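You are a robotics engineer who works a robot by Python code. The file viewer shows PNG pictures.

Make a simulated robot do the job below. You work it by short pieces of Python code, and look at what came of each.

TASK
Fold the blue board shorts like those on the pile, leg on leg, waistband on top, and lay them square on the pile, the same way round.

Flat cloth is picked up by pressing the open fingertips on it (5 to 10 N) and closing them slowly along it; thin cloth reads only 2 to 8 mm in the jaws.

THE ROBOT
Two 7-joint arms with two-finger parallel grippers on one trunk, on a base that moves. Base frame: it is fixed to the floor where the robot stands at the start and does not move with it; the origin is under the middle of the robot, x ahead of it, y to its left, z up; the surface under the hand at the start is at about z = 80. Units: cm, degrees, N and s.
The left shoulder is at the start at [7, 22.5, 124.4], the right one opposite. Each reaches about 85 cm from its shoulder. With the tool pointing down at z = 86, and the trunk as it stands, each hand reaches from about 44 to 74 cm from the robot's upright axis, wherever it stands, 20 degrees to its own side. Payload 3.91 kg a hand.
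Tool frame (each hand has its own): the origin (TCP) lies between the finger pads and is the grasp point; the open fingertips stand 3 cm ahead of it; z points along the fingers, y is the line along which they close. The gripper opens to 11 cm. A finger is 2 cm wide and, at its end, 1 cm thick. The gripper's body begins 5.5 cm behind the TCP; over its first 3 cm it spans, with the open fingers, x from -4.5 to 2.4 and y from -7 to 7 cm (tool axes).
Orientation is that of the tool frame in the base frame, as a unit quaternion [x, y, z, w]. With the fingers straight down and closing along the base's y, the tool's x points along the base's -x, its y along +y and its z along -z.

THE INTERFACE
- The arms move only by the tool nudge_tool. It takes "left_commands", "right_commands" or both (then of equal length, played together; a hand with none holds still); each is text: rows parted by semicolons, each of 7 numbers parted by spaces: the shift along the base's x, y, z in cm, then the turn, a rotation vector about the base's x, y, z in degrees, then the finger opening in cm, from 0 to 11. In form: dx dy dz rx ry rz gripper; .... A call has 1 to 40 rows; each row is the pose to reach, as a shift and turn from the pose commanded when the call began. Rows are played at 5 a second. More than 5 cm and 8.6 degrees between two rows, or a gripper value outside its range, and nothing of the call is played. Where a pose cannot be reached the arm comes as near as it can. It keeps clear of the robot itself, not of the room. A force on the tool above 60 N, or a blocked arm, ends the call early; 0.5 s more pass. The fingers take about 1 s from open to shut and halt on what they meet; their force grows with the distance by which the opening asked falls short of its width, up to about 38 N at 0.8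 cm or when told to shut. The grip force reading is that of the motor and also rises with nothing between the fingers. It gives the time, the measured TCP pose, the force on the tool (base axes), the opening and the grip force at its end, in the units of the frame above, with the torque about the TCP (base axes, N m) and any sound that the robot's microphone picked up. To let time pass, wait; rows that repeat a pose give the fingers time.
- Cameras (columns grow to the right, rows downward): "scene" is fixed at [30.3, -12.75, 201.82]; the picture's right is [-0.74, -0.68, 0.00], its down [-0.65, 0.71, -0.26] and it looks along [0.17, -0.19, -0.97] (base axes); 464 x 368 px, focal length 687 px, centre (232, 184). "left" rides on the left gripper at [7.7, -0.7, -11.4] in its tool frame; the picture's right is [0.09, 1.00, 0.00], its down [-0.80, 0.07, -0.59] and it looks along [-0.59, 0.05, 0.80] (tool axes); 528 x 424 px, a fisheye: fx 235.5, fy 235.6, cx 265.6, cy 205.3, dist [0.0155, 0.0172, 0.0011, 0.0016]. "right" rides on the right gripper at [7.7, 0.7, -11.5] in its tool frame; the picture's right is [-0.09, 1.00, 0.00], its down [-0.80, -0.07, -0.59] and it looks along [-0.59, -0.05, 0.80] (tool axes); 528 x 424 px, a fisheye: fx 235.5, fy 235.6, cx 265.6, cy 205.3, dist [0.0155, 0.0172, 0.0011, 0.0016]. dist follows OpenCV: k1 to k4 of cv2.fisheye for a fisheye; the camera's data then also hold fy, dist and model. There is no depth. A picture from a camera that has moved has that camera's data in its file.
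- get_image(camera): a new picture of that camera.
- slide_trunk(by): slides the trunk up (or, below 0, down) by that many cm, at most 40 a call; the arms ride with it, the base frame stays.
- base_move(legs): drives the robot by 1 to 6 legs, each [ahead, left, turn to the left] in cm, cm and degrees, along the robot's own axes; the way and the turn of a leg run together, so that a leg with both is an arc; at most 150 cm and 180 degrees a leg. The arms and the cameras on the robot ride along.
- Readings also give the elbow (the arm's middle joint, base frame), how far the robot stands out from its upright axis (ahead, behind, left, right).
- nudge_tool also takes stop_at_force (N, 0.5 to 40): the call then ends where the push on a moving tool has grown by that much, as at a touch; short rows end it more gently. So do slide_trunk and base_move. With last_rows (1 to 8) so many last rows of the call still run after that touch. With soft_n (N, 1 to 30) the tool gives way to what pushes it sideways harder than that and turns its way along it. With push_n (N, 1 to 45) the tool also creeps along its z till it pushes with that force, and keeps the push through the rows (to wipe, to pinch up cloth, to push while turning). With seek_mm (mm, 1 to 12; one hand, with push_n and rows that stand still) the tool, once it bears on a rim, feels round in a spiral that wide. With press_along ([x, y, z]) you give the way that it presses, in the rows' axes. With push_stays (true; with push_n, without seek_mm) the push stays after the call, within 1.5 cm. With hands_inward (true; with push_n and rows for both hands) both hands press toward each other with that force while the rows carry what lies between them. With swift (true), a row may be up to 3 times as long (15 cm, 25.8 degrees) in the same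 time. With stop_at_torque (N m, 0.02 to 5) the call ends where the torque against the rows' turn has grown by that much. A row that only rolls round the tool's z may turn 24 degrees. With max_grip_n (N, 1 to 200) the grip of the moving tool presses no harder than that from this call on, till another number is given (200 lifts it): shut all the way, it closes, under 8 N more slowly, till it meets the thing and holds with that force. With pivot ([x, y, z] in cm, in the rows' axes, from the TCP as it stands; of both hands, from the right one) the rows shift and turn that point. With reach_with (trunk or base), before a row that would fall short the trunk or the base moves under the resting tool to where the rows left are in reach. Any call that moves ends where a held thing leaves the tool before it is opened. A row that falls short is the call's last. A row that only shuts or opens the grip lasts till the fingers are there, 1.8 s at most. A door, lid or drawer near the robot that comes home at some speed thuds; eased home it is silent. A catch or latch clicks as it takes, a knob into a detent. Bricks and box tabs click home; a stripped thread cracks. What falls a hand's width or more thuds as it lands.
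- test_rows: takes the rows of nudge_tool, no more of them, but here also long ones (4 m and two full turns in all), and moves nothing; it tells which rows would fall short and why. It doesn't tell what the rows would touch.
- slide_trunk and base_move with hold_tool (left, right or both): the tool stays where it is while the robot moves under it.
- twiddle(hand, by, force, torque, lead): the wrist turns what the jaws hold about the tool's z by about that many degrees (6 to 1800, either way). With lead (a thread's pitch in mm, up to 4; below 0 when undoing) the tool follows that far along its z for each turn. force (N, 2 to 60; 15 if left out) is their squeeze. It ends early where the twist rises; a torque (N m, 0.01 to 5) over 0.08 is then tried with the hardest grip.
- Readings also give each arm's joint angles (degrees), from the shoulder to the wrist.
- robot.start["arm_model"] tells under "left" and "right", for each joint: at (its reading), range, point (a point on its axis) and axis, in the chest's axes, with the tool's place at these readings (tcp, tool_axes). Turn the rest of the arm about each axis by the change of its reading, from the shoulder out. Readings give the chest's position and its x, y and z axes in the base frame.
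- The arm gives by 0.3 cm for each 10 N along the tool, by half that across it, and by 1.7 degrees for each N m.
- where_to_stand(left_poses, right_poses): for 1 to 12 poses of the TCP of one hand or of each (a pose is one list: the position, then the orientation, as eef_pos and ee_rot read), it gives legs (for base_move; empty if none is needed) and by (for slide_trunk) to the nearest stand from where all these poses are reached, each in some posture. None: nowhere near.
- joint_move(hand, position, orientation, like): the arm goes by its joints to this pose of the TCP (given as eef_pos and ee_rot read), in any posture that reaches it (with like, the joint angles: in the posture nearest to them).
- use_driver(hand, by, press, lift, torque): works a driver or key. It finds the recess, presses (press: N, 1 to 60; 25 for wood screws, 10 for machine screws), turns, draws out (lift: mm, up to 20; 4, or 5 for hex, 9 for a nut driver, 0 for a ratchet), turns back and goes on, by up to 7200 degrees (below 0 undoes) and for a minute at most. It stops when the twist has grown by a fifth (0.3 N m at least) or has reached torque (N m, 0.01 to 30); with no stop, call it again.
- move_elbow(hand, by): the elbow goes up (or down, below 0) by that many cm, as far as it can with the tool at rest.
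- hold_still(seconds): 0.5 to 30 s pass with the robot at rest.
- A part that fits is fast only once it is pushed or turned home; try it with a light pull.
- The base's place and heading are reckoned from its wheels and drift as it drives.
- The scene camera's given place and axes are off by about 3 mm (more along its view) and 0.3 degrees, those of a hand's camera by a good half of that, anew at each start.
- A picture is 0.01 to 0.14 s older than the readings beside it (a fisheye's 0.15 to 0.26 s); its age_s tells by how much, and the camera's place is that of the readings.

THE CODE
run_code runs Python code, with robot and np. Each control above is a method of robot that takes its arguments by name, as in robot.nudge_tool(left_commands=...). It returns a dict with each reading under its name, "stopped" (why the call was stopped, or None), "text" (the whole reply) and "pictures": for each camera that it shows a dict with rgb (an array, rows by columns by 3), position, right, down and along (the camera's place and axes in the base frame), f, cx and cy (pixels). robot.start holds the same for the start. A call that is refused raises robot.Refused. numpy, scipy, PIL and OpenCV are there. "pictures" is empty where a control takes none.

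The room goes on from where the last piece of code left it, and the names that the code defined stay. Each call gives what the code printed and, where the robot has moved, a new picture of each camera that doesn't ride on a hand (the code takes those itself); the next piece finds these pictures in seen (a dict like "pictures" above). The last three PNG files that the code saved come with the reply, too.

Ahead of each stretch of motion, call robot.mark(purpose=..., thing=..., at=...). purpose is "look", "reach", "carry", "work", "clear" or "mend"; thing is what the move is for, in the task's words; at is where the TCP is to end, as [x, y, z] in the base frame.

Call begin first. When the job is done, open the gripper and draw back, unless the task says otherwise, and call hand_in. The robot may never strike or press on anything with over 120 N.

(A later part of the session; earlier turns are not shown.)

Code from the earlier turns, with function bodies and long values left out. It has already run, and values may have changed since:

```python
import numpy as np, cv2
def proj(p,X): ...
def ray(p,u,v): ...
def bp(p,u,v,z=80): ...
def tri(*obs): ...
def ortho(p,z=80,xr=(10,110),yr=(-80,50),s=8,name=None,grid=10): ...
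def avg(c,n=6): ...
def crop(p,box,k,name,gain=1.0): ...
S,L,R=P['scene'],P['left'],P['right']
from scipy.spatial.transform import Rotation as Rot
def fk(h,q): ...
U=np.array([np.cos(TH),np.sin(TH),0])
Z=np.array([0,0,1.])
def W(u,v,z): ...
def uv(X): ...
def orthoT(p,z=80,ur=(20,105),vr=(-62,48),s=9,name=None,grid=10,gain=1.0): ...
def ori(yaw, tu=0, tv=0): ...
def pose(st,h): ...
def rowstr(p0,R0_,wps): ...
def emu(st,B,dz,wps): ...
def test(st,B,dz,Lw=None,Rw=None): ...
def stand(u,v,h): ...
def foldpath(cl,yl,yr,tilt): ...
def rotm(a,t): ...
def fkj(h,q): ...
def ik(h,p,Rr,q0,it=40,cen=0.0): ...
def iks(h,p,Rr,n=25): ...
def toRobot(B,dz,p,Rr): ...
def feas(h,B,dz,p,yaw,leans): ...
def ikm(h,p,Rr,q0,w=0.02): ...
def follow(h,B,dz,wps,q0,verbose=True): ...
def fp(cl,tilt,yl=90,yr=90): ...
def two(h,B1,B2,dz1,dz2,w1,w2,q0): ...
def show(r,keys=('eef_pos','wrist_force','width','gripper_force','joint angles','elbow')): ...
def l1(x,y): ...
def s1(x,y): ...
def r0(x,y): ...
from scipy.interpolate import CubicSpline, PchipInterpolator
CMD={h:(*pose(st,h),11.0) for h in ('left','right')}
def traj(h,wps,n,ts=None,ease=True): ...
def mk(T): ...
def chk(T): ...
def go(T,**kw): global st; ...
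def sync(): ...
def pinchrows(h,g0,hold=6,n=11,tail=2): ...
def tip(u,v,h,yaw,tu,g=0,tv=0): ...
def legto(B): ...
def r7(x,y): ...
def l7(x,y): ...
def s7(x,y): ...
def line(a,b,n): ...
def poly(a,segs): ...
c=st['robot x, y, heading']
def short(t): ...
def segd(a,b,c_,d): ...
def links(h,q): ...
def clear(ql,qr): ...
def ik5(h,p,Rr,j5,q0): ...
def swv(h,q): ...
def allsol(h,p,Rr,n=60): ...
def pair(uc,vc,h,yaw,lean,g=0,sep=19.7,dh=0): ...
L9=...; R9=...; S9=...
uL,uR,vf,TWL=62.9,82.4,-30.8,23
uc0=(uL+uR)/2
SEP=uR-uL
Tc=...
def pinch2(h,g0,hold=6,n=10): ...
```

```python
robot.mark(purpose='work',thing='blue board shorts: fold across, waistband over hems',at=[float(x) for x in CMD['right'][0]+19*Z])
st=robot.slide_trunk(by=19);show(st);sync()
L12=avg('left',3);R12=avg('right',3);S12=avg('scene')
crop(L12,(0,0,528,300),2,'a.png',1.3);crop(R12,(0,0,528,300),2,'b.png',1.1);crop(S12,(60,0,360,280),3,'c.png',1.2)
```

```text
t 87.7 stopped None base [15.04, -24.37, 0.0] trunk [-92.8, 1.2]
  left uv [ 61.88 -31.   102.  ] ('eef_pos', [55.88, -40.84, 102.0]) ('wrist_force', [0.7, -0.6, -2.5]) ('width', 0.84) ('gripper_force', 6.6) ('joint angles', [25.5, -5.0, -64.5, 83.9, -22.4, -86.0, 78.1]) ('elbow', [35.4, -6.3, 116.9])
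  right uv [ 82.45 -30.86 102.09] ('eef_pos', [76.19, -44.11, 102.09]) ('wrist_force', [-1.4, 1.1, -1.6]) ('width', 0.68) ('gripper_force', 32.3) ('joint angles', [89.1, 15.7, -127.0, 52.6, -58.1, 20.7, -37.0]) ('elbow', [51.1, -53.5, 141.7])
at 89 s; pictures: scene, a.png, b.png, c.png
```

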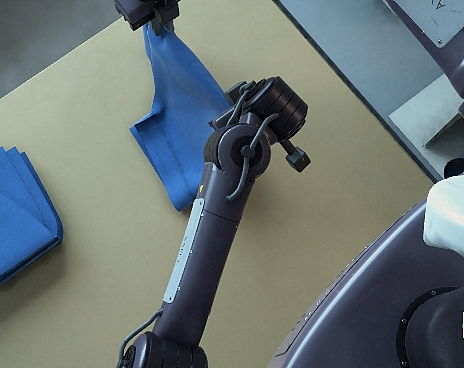

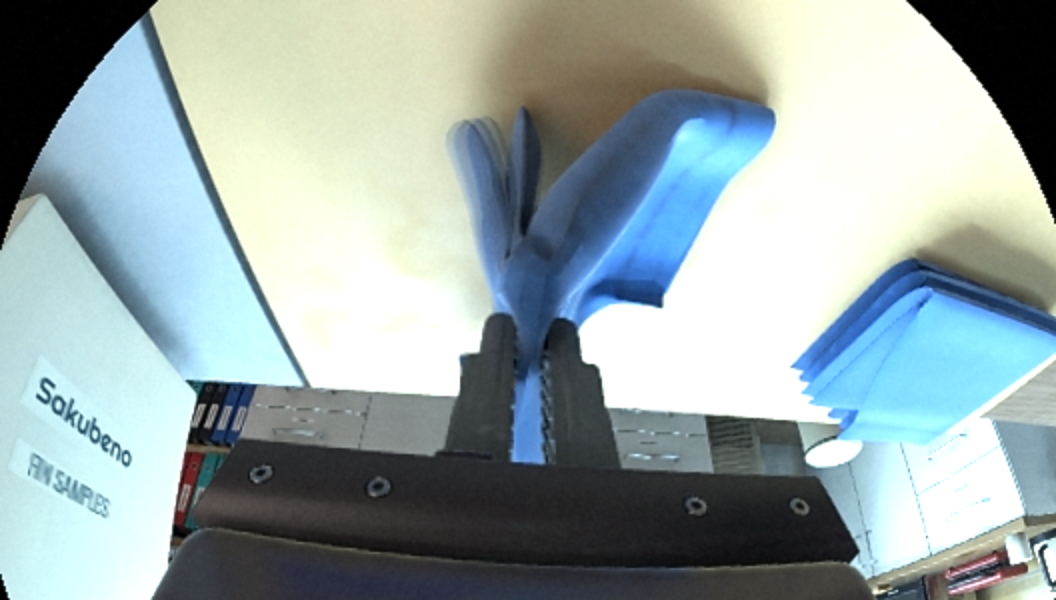

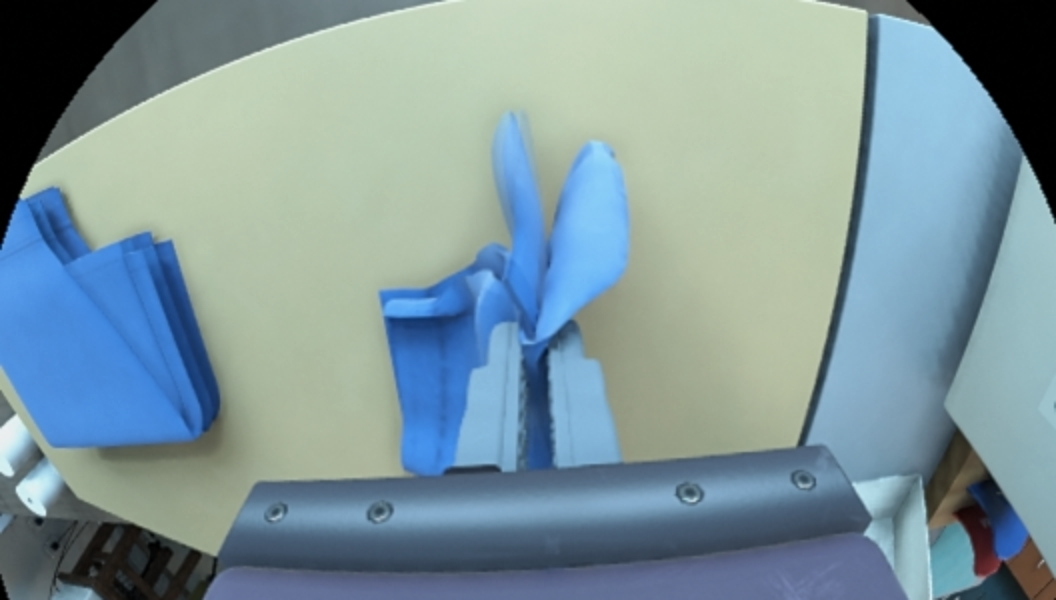

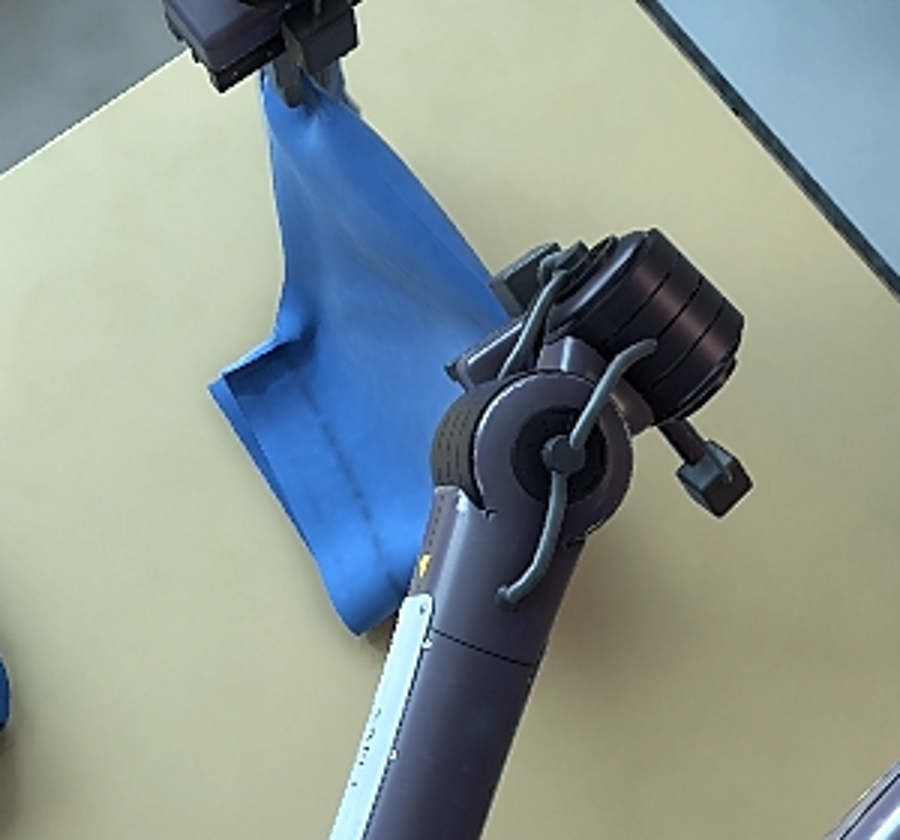

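```python
def pair(uc,vc,h,yaw,lean,g=0,sep=None,tl=None,tr=0):
    sep=SEP if sep is None else sep; tl=TWL if tl is None else tl
    Q=Rot.from_rotvec(Z*np.radians(yaw));d=Q.apply(U);o={}
    for hh,s,Rr in (('left',-1,Q*ori(0,tl,lean)),('right',1,Q*ori(180,tr,lean))):
        o[hh]=(W(uc,vc,80+h)+s*d*sep/2-3*Rr.apply([0,0,1]),Rr,g)
    return o
def ptraj(keys,n,ts=None,ease=True):
    K=np.array(keys,float);ts=np.linspace(0,1,len(K)) if ts is None else ts
    f=PchipInterpolator(ts,K);s=np.arange(1,n+1)/n
    if ease: s=0.35*s+0.65*(3*s**2-2*s**3)
    w=[pair(*f(min(x,1))) for x in s];return {h:[a[h] for a in w] for h in ('left','right')}
for h in CMD: print(h,uv(CMD[h][0]+3*CMD[h][1].apply([0,0,1])),np.degrees((CMD[h][1]*pair(uc0,vf,19,0,0)[h][1].inv()).magnitude()))
Td=ptraj([(uc0,vf,19.1,0,0),(uc0+.5,vf+1.5,25,-6,2),(75.5,-26.5,29.5,-38,14),(80,-23.5,31,-70,28),(84,-22,31.3,-90,38)],28,[0,.2,.5,.78,1])
chk(Td)
q={h:np.array(st[h+'_joint angles']) for h in CMD}
for i in range(1,28,3):
    o=[]
    for h in q:
        q[h],e,pts=ikm(h,*toRobot(c,19,*Td[h][i][:2]),q[h]);o+=[q[h].round(),round(e,1)]
    print(*o,round(clear(q['left'],q['right']),1))
```

```text
left [ 63.06 -30.99  99.24] 0.3434924387781061
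right [ 82.45 -30.85  99.09] 0.3080624730593113
left max step 1.9 cm 6.3 deg
right max step 1.0 cm 6.3 deg
every row is in reach
[ 24.  -5. -64.  86. -12. -87.  68.] 0.0 [  89.   15. -126.   51.  -60.   21.  -38.] 0.0 10.4
[ 23.  -4. -63.  91.  -4. -91.  56.] 0.0 [  92.   17. -124.   54.  -62.   21.  -36.] 0.0 10.9
[ 22.  -3. -60.  96.   1. -94.  42.] 0.0 [  95.   19. -123.   57.  -63.   22.  -31.] 0.0 12.1
[ 20.  -1. -53. 101.  -5. -95.  27.] 0.0 [  97.   27. -118.   63.  -63.   19.  -20.] 0.0 12.5
[ 17.  -1. -41. 104. -16. -93.   8.] 0.0 [  97.   38. -112.   75.  -60.   10.   -2.] 0.0 12.5
[ 15.  -3. -30. 103. -20. -87. -17.] 0.0 [  95.   45. -108.   86.  -55.   -1.   15.] 0.0 12.5
[ 23.  -2. -19.  94. -54. -76.  -8.] 0.0 [  94.   48. -107.   93.  -53.  -13.   31.] 0.0 12.5
[ 29.   1. -18.  86. -56. -64. -17.] 0.0 [  92.   48. -106.   97.  -52.  -24.   44.] 0.0 12.5
[ 33.   3. -18.  79. -56. -55. -26.] 0.0 [  91.   45. -106.   98.  -54.  -32.   53.] 0.0 12.5
at 91 s; pictures: scene
```

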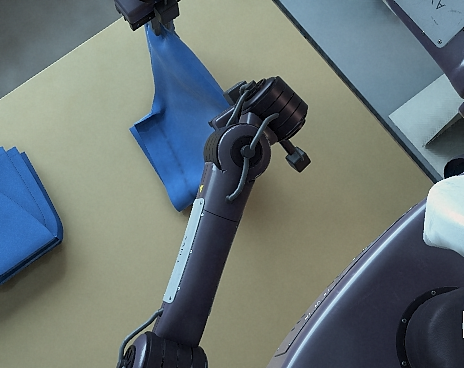

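```python
crop(L,(330,90,528,340),4,'a.png',1.2);crop(R12,(0,180,130,310),7,'b.png',1.3);crop(R,(470,140,528,280),7,'c.png',1.0)
```

```text
at 91 s; pictures: a.png, b.png, c.png
```

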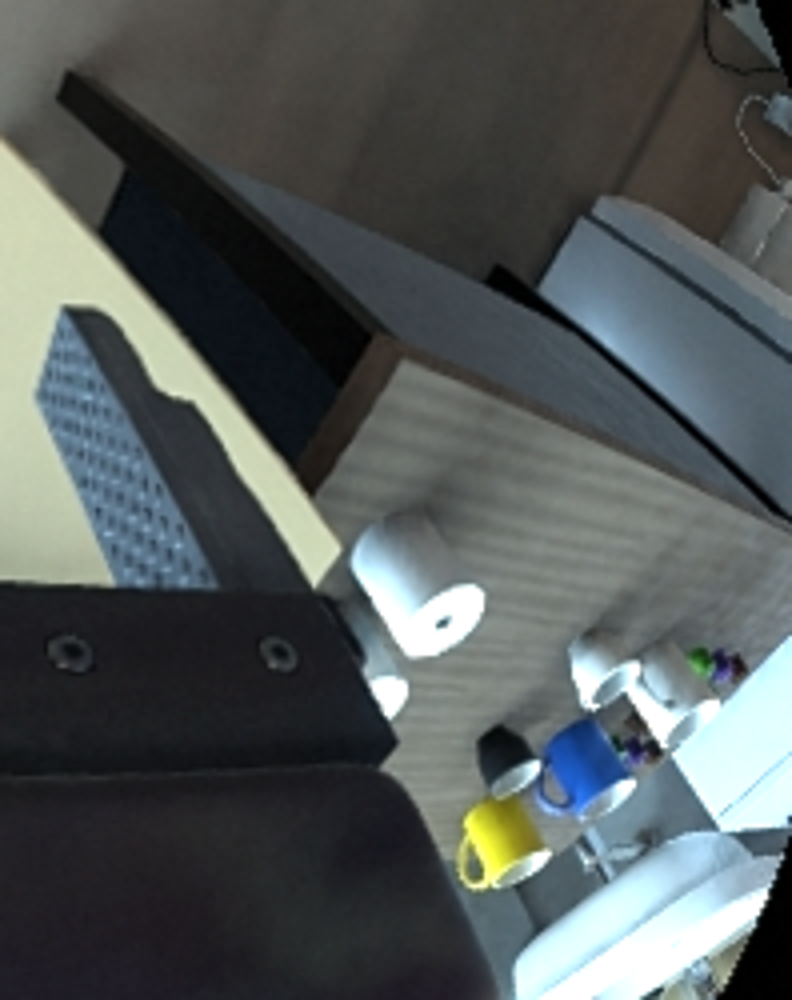

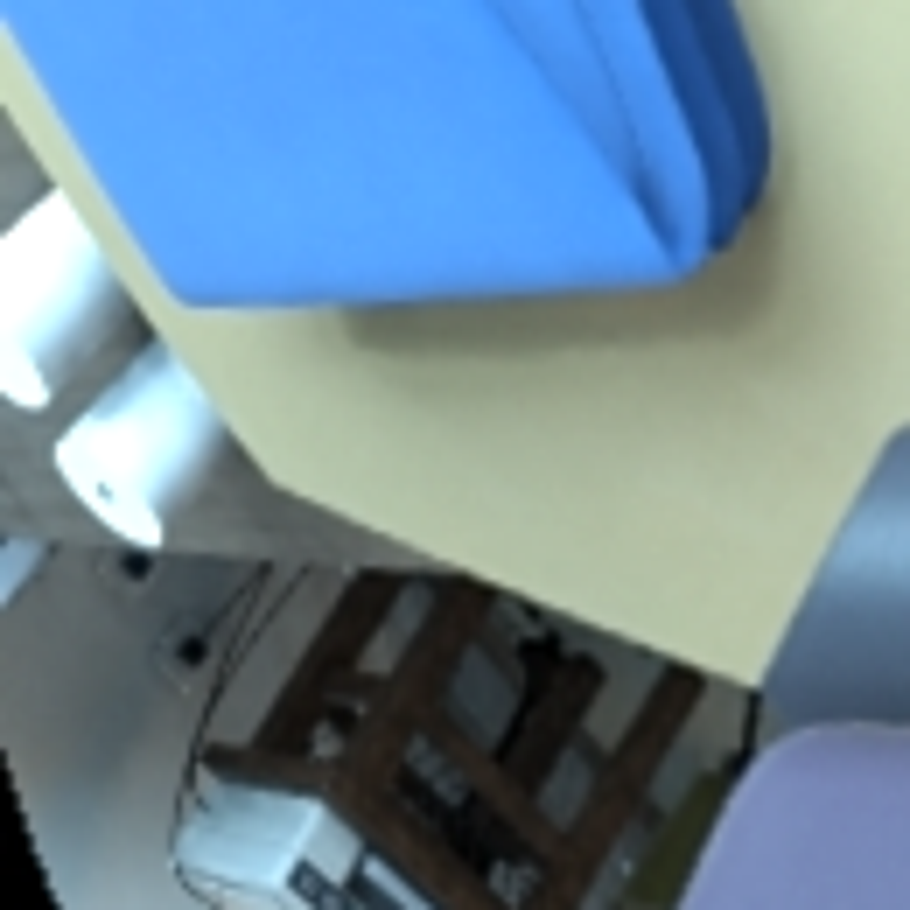

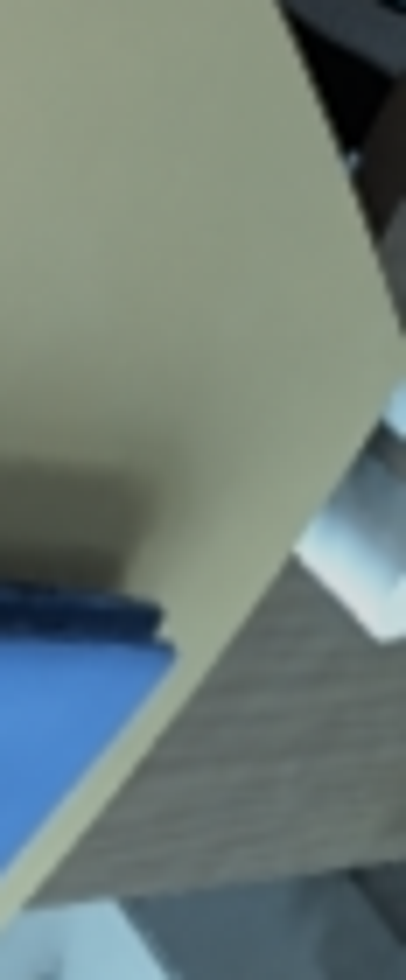

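```python
X,e=tri((L,330+443/4,90+621/4),(R12,105/7,180+490/7));print('roll top centre',uv(X),e)
X,e=tri((L,330+342/4,90+555/4),(R12,272/7,180+482/7));print('table corner',uv(X),e)
for z in (70,75,80): print(z,'counter corner',uv(bp(L,330+405/4,90+358/4,z)))
print('counter foot',uv(bp(L,330+68/4,90+72/4,0)),uv(bp(L,330+58/4,90+100/4,0)))
```

```text
roll top centre [56.58 54.26 83.29] [array([-0.1, -0.2]), array([-0.2,  0. ])]
table corner [54.81 43.77 80.64] [array([-0.6, -0.9]), array([-0.8,  0.3])]
70 counter corner [44.87 50.2  70.  ]
75 counter corner [43.35 44.87 75.  ]
80 counter corner [41.83 39.54 80.  ]
counter foot [44.53 46.02  0.  ] [48.53 46.15  0.  ]
at 91 s; pictures: none, as the robot has not moved
```

```python
Td=ptraj([(uc0,vf,19.1,0,0),(uc0+.5,vf+1.5,25,-6,2),(75.5,-25.5,29.5,-34,13),(80,-20,31.3,-62,27),(84,-15.5,31.8,-80.5,38)],27,[0,.2,.5,.78,1])
if chk(Td):
    robot.mark(purpose='carry',thing='blue board shorts to the pile',at=[float(x) for x in Td['right'][-1][0]])
    go(Td)
    L13=avg('left',1);R13=avg('right',1);S13=avg('scene',1)
    crop(L13,(0,0,528,424),2,'a.png',1.3);crop(R13,(0,0,528,424),2,'b.png',1.1);crop(S13,(0,0,300,280),3,'c.png',1.2)
```

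```text
left max step 2.1 cm 5.7 deg
right max step 1.0 cm 5.7 deg
every row is in reach
t 97.4 stopped None base [15.04, -24.37, 0.0] trunk [-92.8, 1.2]
  left uv [ 80.45  -5.   113.97] ('eef_pos', [78.51, -18.28, 113.97]) ('wrist_force', [0.2, -3.9, -4.1]) ('width', 0.8) ('gripper_force', 5.2) ('joint angles', [33.1, 14.7, -21.1, 86.5, -57.9, -50.5, -12.5]) ('elbow', [39.3, 5.0, 119.9])
  right uv [ 83.8  -25.39 114.18] ('eef_pos', [78.43, -38.94, 114.18]) ('wrist_force', [-0.5, 1.3, -0.7]) ('width', 0.68) ('gripper_force', 31.2) ('joint angles', [89.3, 36.7, -102.4, 92.1, -52.8, -31.8, 48.1]) ('elbow', [47.1, -63.3, 142.6])
at 98 s; pictures: scene, a.png, b.png, c.png
```

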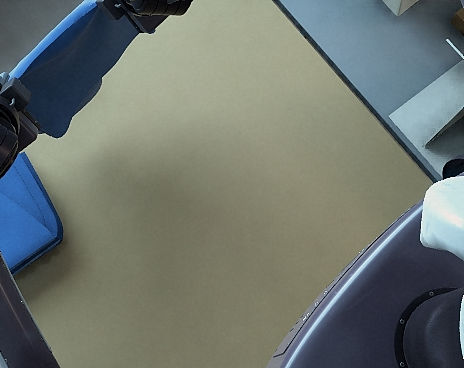

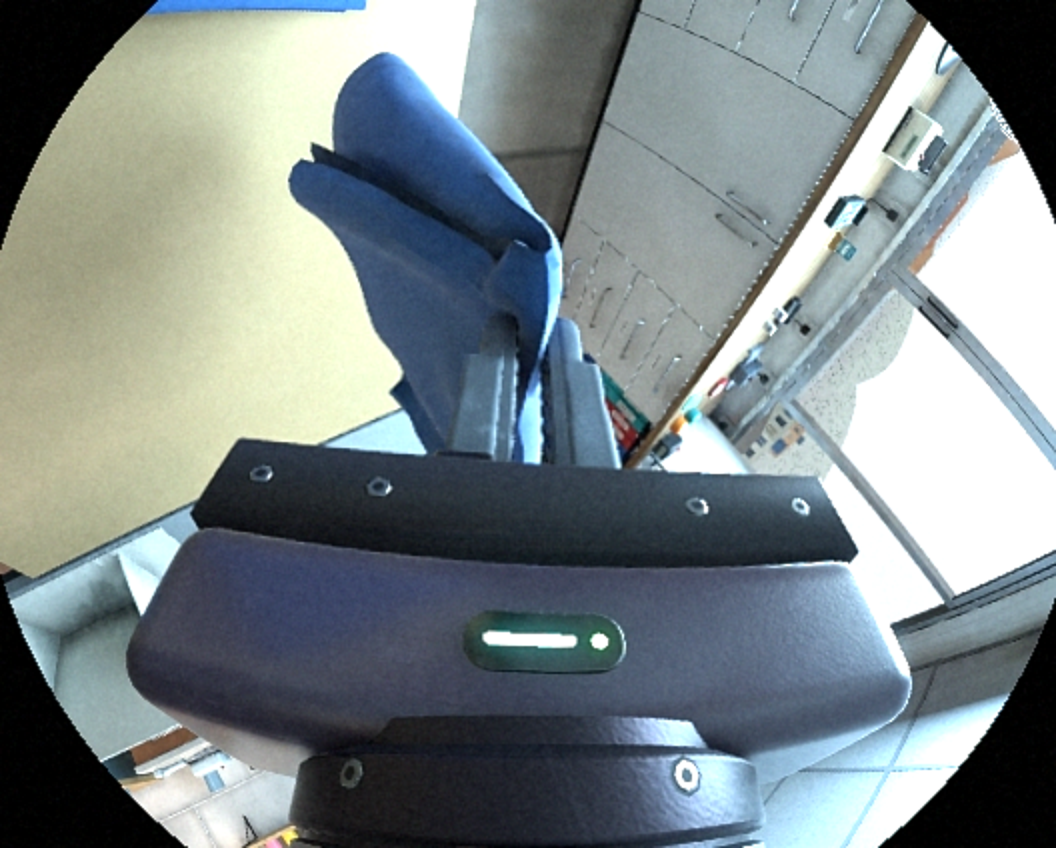

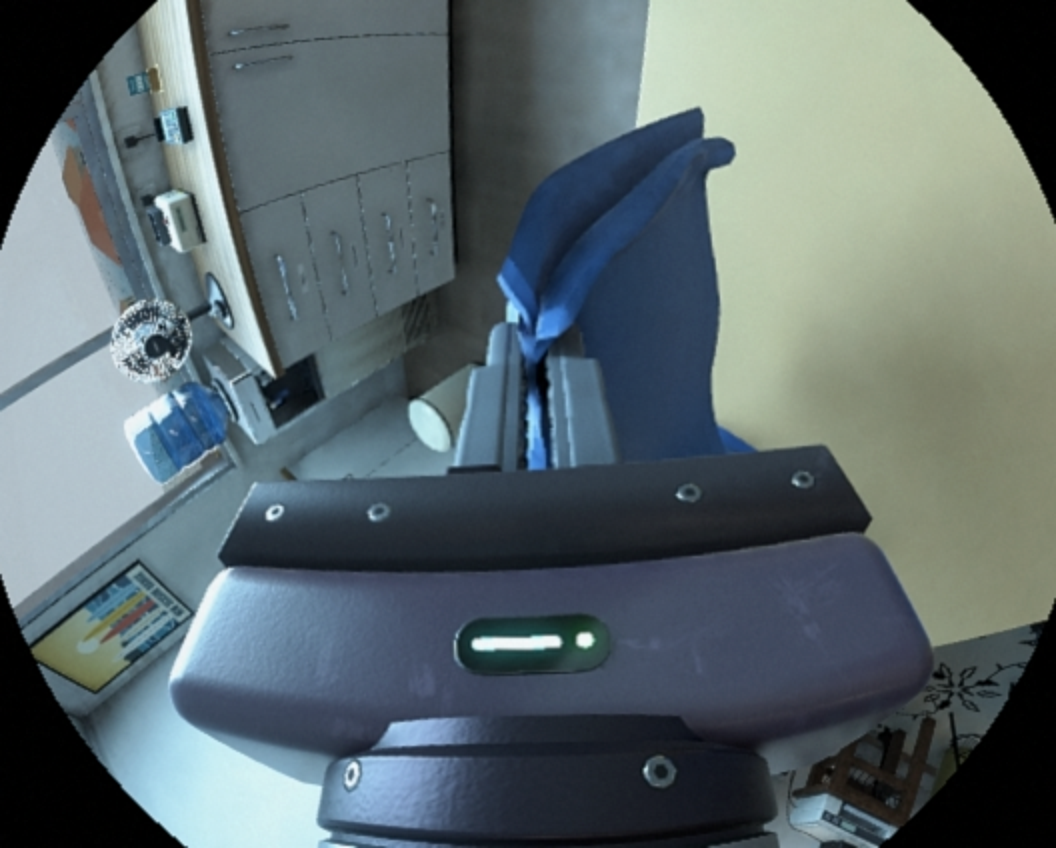

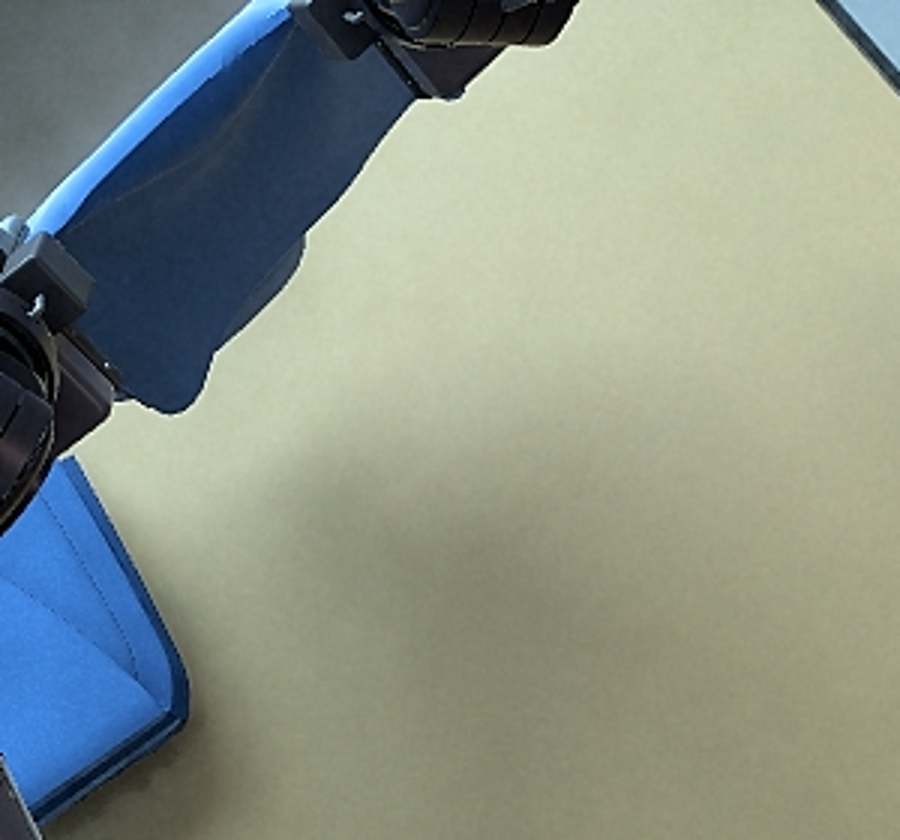

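```python
pl=CMD['left'][0]+3*CMD['left'][1].apply([0,0,1]);pr=CMD['right'][0]+3*CMD['right'][1].apply([0,0,1])
n=np.cross(pl-pr,Z);n/=np.linalg.norm(n)
def onplane(p,u,v,off=0):
    d=ray(p,u,v);return p['position']+d*((pl+n*off-p['position'])@n)/(d@n)
for off in (0,2): print(off,'waist end',uv(onplane(L13,385/2,53/2,off)),'hem end',uv(onplane(L13,312/2,143/2,off)),uv(onplane(R13,700/2,107/2,off)))
X,e=tri((L13,385/2,53/2),(S13,120/3,400/3));print(uv(X),e)
c=st['robot x, y, heading']
mid=(pl+pr)/2-np.array([c[0],c[1],0]);print(mid)
B3=stand(19.2,16.1-mid[1],0);print(B3,legto(B3))
lay=[pair(88,16.1,31.8,-90,42),pair(98.5,16.1,30,-90,48),pair(88,16.1,20,-90,53),pair(78,16.1,11,-90,58),pair(71.5,16.1,6.5,-90,62),pair(63,16.1,8,-90,62,g=3)]
for h in CMD: print(h,robot.test_rows(**mk({h:emu(st,B3,0,[a[h] for a in lay])}))['text'])
```

```text
0 waist end [ 81.21   1.2  101.37] hem end [ 83.08 -10.01  82.81] [ 86.85 -32.54  95.59]
2 waist end [83.44 -0.06 96.04] hem end [ 85.87 -14.56  72.02] [ 88.82 -32.18  89.86]
[91.54 -5.06 73.81] [array([-5.9, -0.9]), array([-3. , -5.1])]
[ 65.22  -4.85 111.8 ]
(np.float64(22.409934206257333), np.float64(17.47567994769703), np.float64(-9.55)) [7.369934206257334, 41.845679947697036, -9.55]
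left every row is in reach
right every row is in reach
at 99 s; pictures: scene
```

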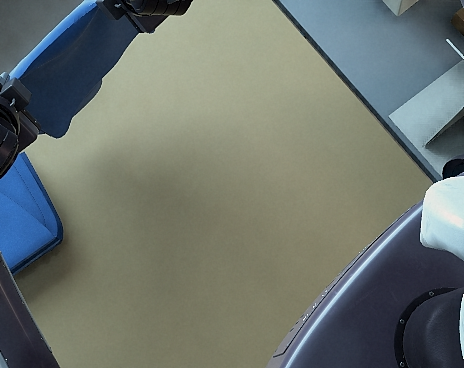

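```python
lg=legto(B3);d=Rot.from_euler('z',-lg[2]/2,degrees=True).apply([lg[0],lg[1],0]);lg=[float(d[0]),float(d[1]),lg[2]];print(lg)
robot.mark(purpose='carry',thing='blue board shorts to the pile',at=[float(x) for x in W(82.6,6.4,114.2)])
st=robot.base_move(legs=[lg]);show(st);sync();print(st['text'][-200:])
L14=avg('left',1);R14=avg('right',1);S14=avg('scene',2)
crop(L14,(0,0,528,300),2,'a.png',1.2);crop(R14,(0,0,528,300),2,'b.png',1.1)
for h in CMD: print(h,uv(CMD[h][0]+3*CMD[h][1].apply([0,0,1])))
```

```text
[3.8609938654956584, 42.31394080985912, -9.55]
t 101.8 stopped None base [22.44, 17.28, -9.9] trunk [-92.9, 1.1]
  left uv [ 83.05  26.43 113.95] ('eef_pos', [86.28, 12.29, 113.95]) ('wrist_force', [-2.0, -3.0, -2.7]) ('width', 0.8) ('gripper_force', 4.8) ('joint angles', [33.0, 14.8, -21.1, 86.6, -58.0, -50.5, -12.5]) ('elbow', [51.7, 42.0, 119.9])
  right uv [ 82.81   5.76 114.23] ('eef_pos', [82.62, -8.06, 114.23]) ('wrist_force', [0.8, 2.0, -0.9]) ('width', 0.68) ('gripper_force', 31.5) ('joint angles', [89.3, 36.8, -102.4, 92.3, -52.9, -31.8, 48.2]) ('elbow', [47.5, -26.7, 142.6])
, y, heading: [22.44, 17.28, -9.9]
stands out: [67.0, 26.0, 36.0, 46.0]
chest position: [23.24, 17.11, 143.33]
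chest axes: [[0.985, -0.1724, -0.0052], [0.1724, 0.985, -0.0003], [0.0051, -0.0006, 1.0]]
left [ 84.72  25.26 111.76]
right [ 84.66   5.74 111.87]
at 102 s; pictures: scene, a.png, b.png
```

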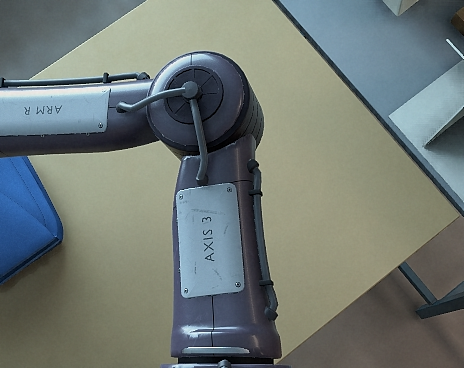

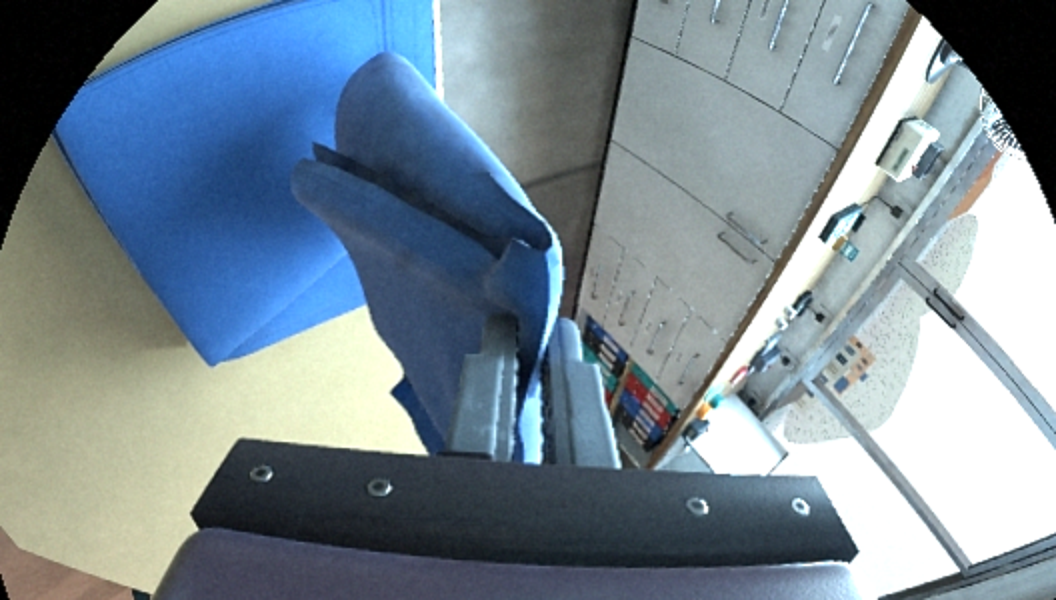

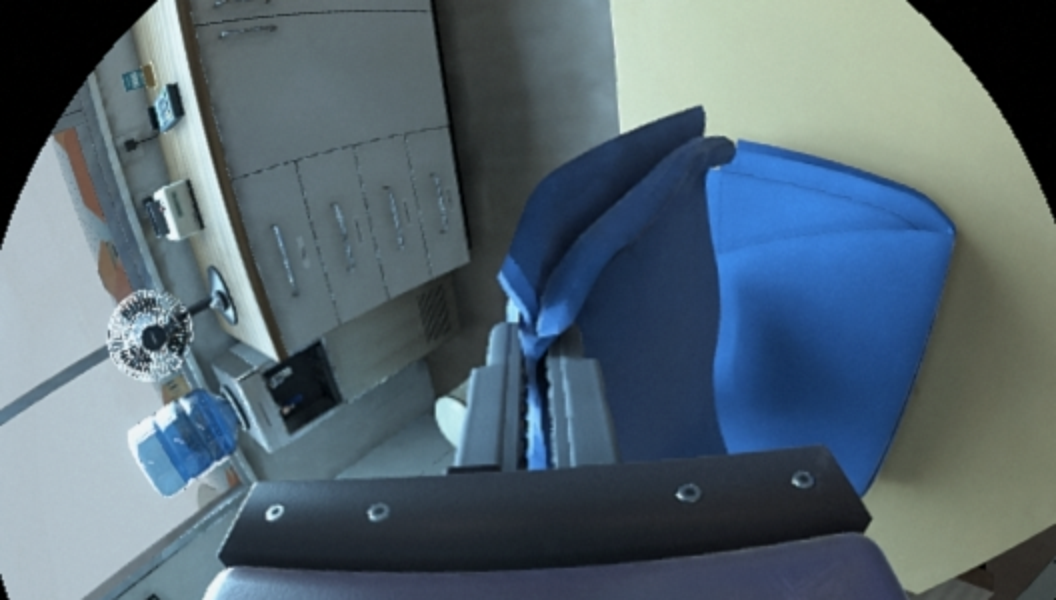

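```python
L14=avg('left',4);R14=avg('right',4)
orthoT(L14,84.5,ur=(60,102),vr=(-6,38),s=20,name='a.png',grid=5)
orthoT(R14,84.3,ur=(60,102),vr=(-6,38),s=20,name='b.png',grid=5)
crop(L14,(130,0,310,240),4,'c.png',1.3)
print(uv(L14['position']),uv(R14['position']))
X,e=tri((L14,213/2,365/2),(R14,955/2,233/2));print('pile near right corner',uv(X),e)
X,e=tri((L14,312/2,143/2),(L13,312/2,143/2))
```

```text
[ 78.1   37.9  119.52] [ 75.06  -1.95 122.85]
pile near right corner [68.4   4.49 83.74] [array([-1.4,  0.9]), array([-2.1, -0.8])]
at 103 s; pictures: a.png, b.png, c.png
```

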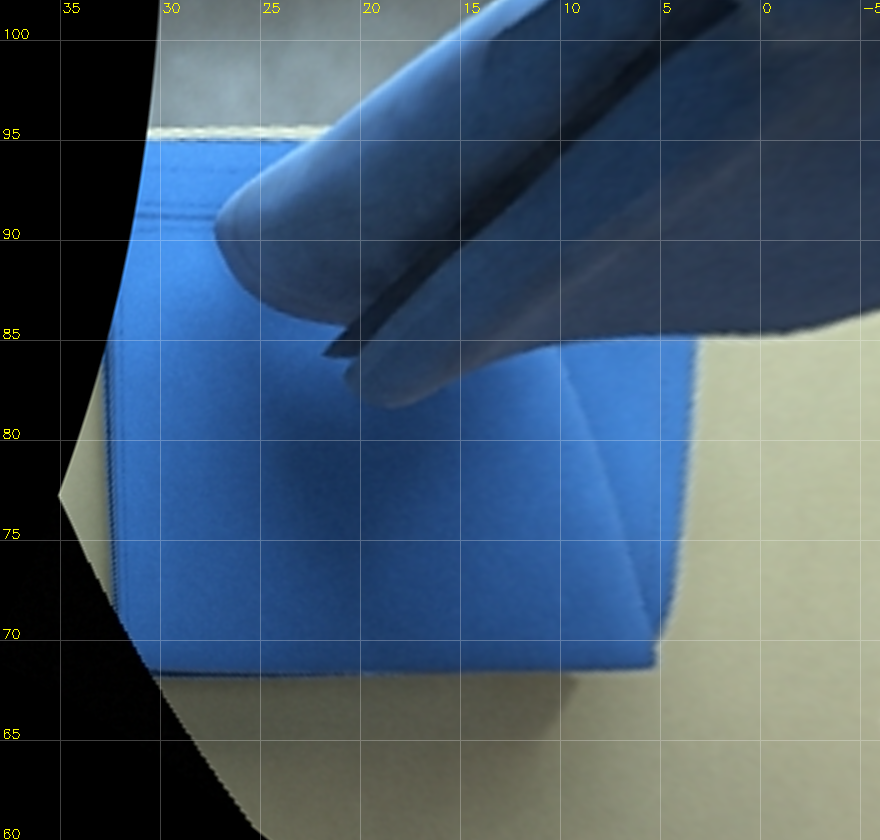

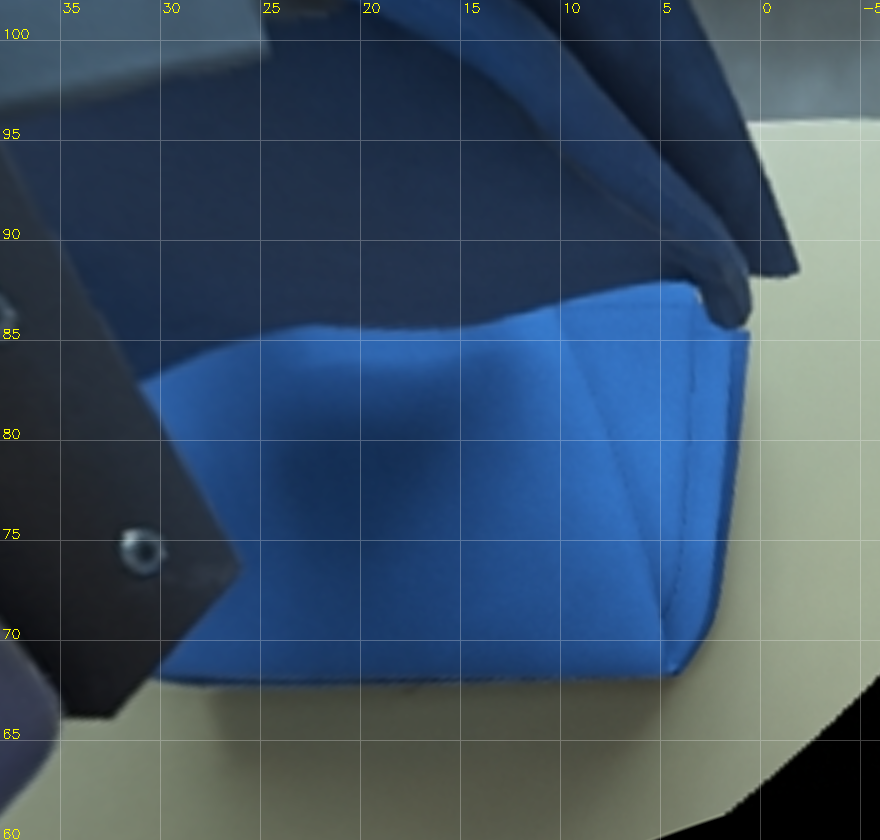

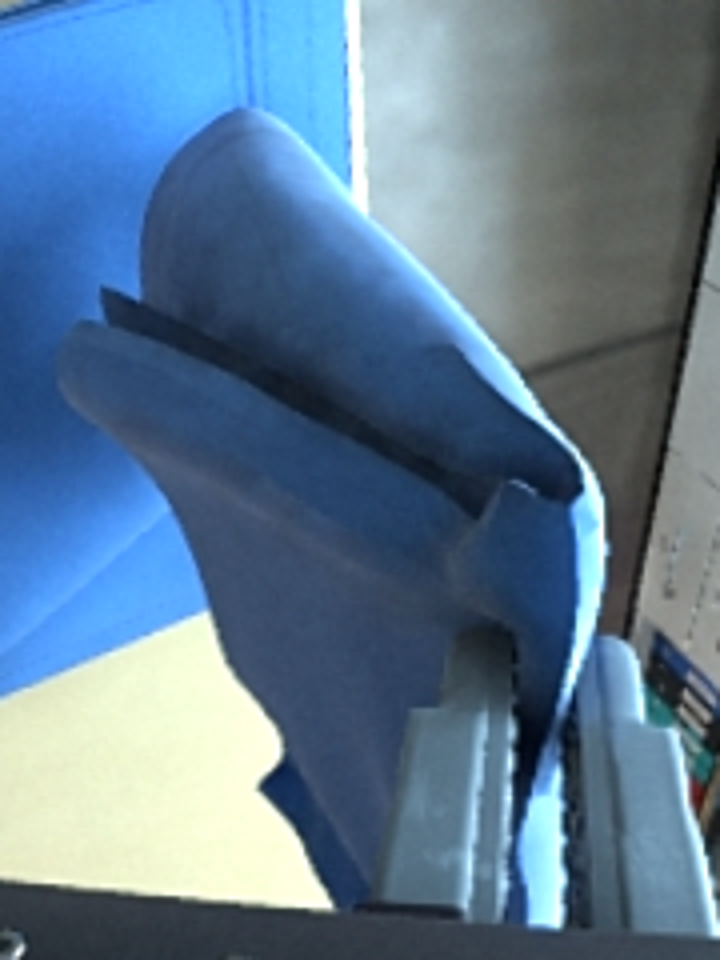

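```python
vc=17.6
Te=ptraj([(84.7,15.5,31.8,-90.3,38),(93,17,31.8,-90,43),(98.3,vc,31,-90,47)],14,[0,.55,1])
Tf=ptraj([(98.3,vc,31,-90,47),(95.6,vc,27.6,-90,49),(90,vc,22,-90,53),(84.5,vc,17.3,-90,56)],18,[0,.22,.62,1])
Te={h:Te[h]+Tf[h] for h in Te}
rest=ptraj([(84.5,vc,17.3,-90,56),(78.5,vc,12.4,-90,60),(73.8,vc,8.3,-90,63),(70.6,vc,6.4,-90,65)],6)
print(robot.test_rows(**mk({h:Te[h]+rest[h] for h in Te}))['text'])
if chk(Te):
    robot.mark(purpose='carry',thing='blue board shorts onto the pile',at=[float(x) for x in Te['right'][-1][0]])
    go(Te)
    L15=avg('left',2);R15=avg('right',2);S15=avg('scene',2)
    crop(L15,(0,0,528,300),2,'a.png',1.2);crop(R15,(0,0,528,300),2,'b.png',1.2)
```

```text
every row is in reach
left max step 1.5 cm 0.8 deg
right max step 1.5 cm 0.8 deg
every row is in reach
t 109.9 stopped None base [22.44, 17.28, -9.9] trunk [-92.9, 1.1]
  left uv [82.18 28.46 98.89] ('eef_pos', [85.76, 14.43, 98.89]) ('wrist_force', [-1.2, -3.1, -2.3]) ('width', 0.8) ('gripper_force', 4.9) ('joint angles', [17.9, 22.3, -38.2, 78.5, -8.6, -20.4, -44.2]) ('elbow', [45.1, 46.5, 116.9])
  right uv [81.97  7.8  99.01] ('eef_pos', [82.13, -5.91, 99.01]) ('wrist_force', [1.4, 2.4, -0.5]) ('width', 0.65) ('gripper_force', 30.8) ('joint angles', [74.3, 27.6, -125.2, 81.8, 0.6, -49.0, 30.0]) ('elbow', [49.0, -22.9, 134.7])
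at 110 s; pictures: scene, a.png, b.png
```

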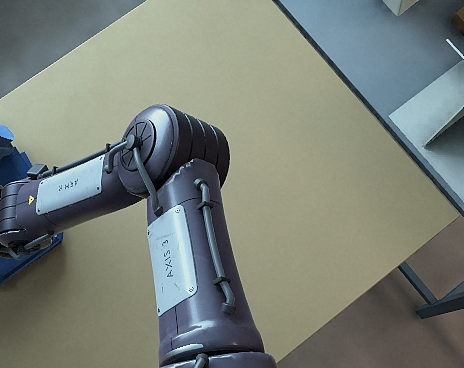

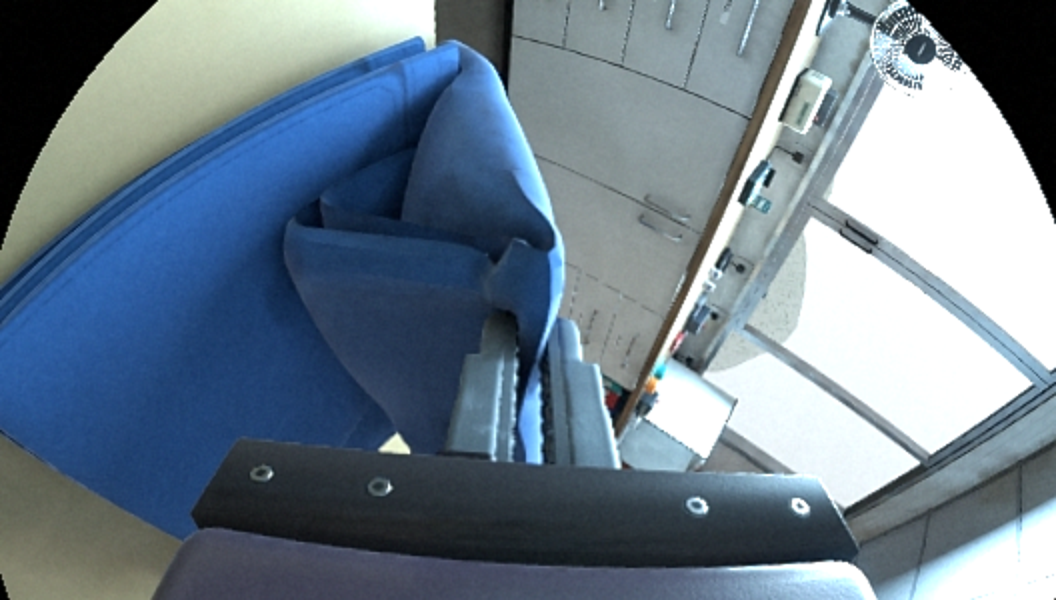

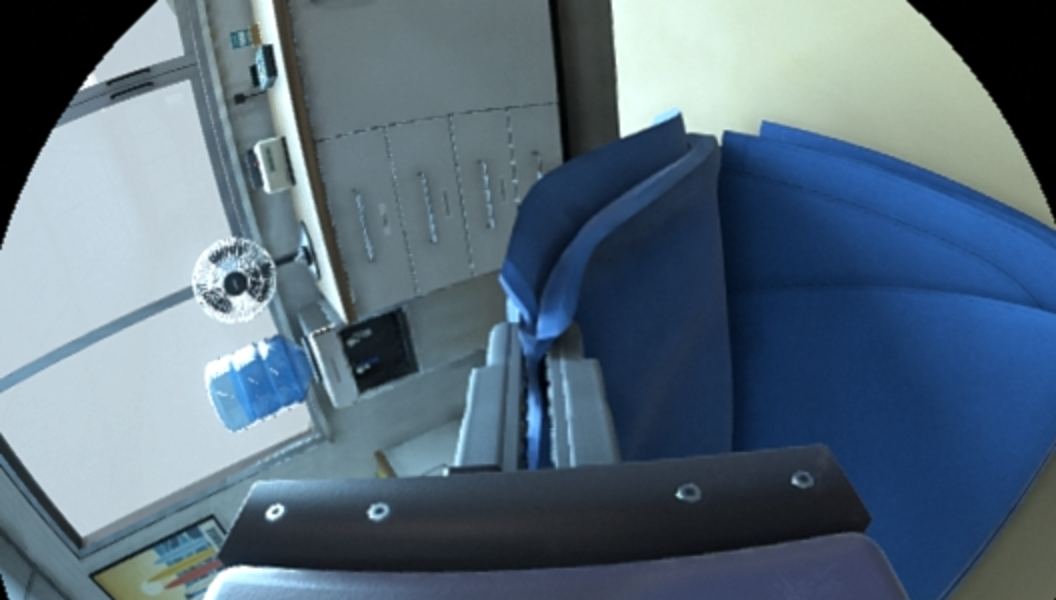

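```python
L15=avg('left',6);R15=avg('right',6)
crop(L15,(120,5,300,235),5,'a.png',1.7);crop(R15,(240,40,420,235),5,'b.png',1.8)
orthoT(L15,84.8,ur=(62,102),vr=(0,38),s=20,name='c.png',grid=5,gain=1.5);print(uv(L15['position']),uv(R15['position']))
```

```text
[ 75.63  39.94 102.51] [ 71.99   0.05 104.78]
at 110 s; pictures: a.png, b.png, c.png
```

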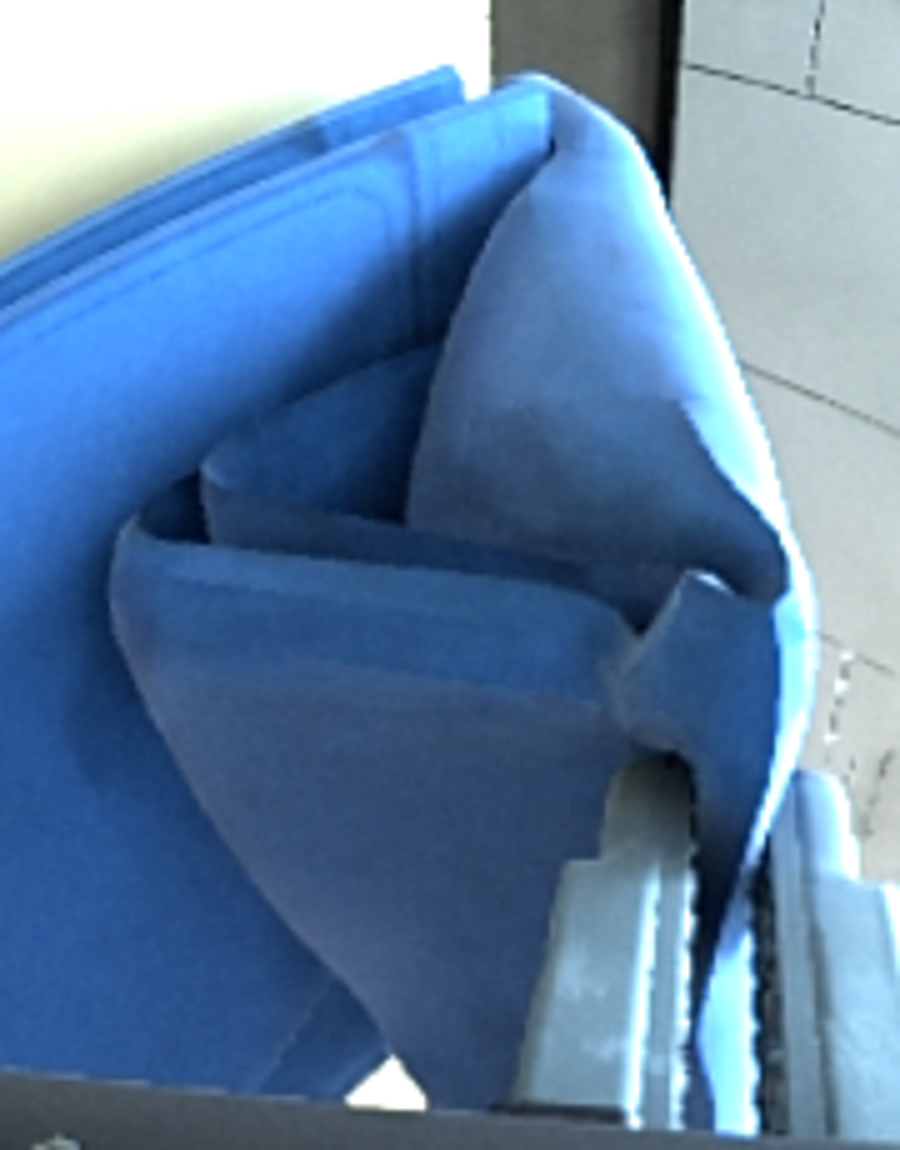

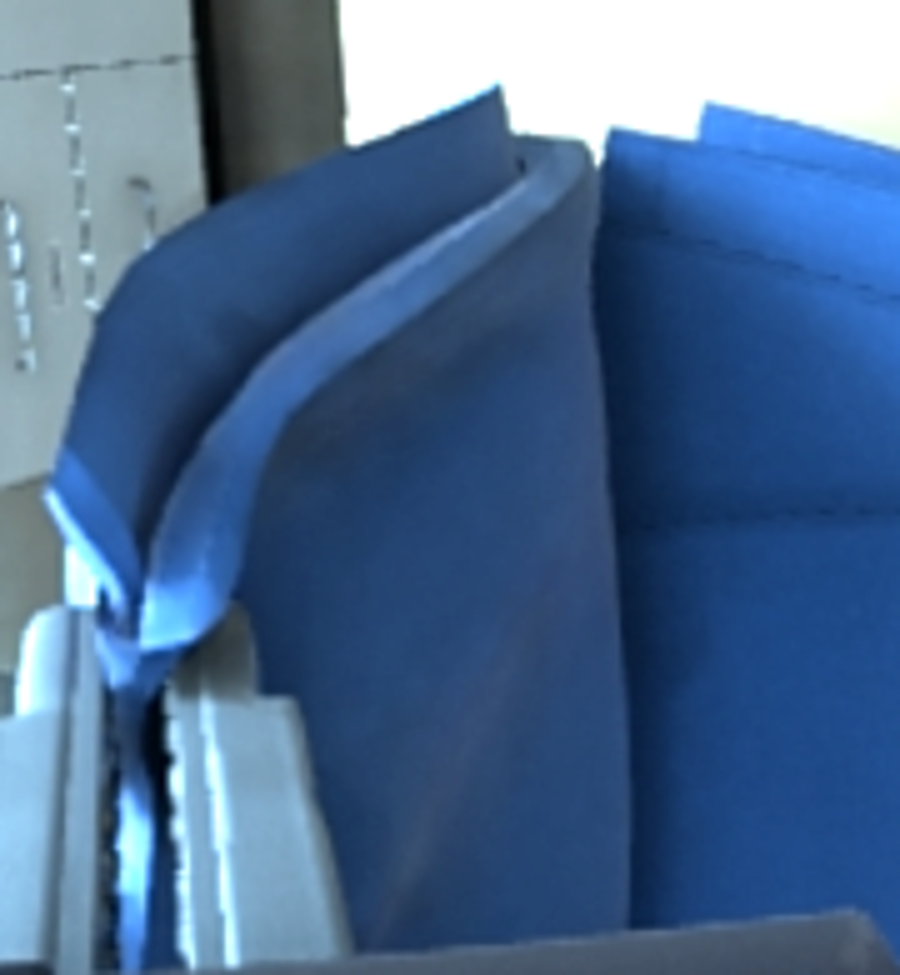

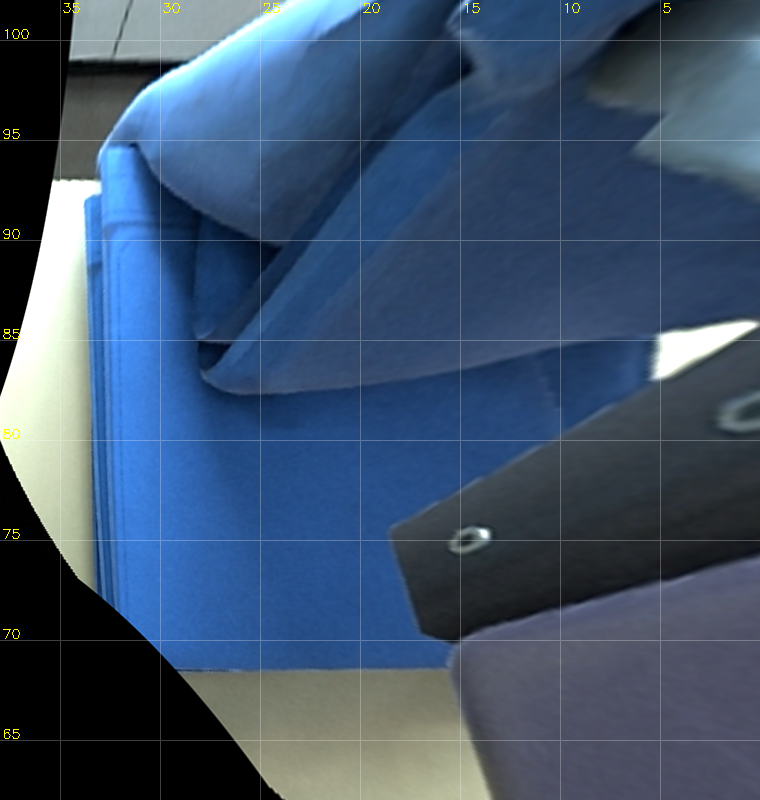

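```python
Tg=ptraj([(84.5,vc,17.3,-90,56),(78.5,vc,12.6,-90,60),(74,vc,8.8,-90,63),(70.8,vc,6.7,-90,65)],18,[0,.36,.7,1])
if chk(Tg):
    robot.mark(purpose='carry',thing='blue board shorts onto the pile',at=[float(x) for x in Tg['right'][-1][0]])
    go(Tg)
    L16=avg('left',4);R16=avg('right',4);S16=avg('scene',3)
    crop(L16,(0,0,400,260),3,'a.png',1.3);crop(R16,(150,0,528,260),3,'b.png',1.3);crop(S16,(0,110,140,330),5,'c.png',1.3)
```

```text
left max step 1.4 cm 0.7 deg
right max step 1.4 cm 0.7 deg
every row is in reach
t 114.4 stopped None base [22.44, 17.28, -9.9] trunk [-92.9, 1.1]
  left uv [68.23 28.46 87.86] ('eef_pos', [72.01, 16.75, 87.86]) ('wrist_force', [1.1, -1.7, -2.2]) ('width', 0.8) ('gripper_force', 4.8) ('joint angles', [-1.6, 21.4, -44.5, 74.5, 14.2, 3.6, -56.6]) ('elbow', [35.6, 47.5, 114.9])
  right uv [68.09  7.79 88.03] ('eef_pos', [68.44, -3.61, 88.03]) ('wrist_force', [2.3, 1.0, 0.4]) ('width', 0.65) ('gripper_force', 31.0) ('joint angles', [41.2, 23.9, -124.2, 69.8, 56.4, -49.1, -10.9]) ('elbow', [41.1, -19.7, 121.5])
at 114 s; pictures: scene, a.png, b.png, c.png
```

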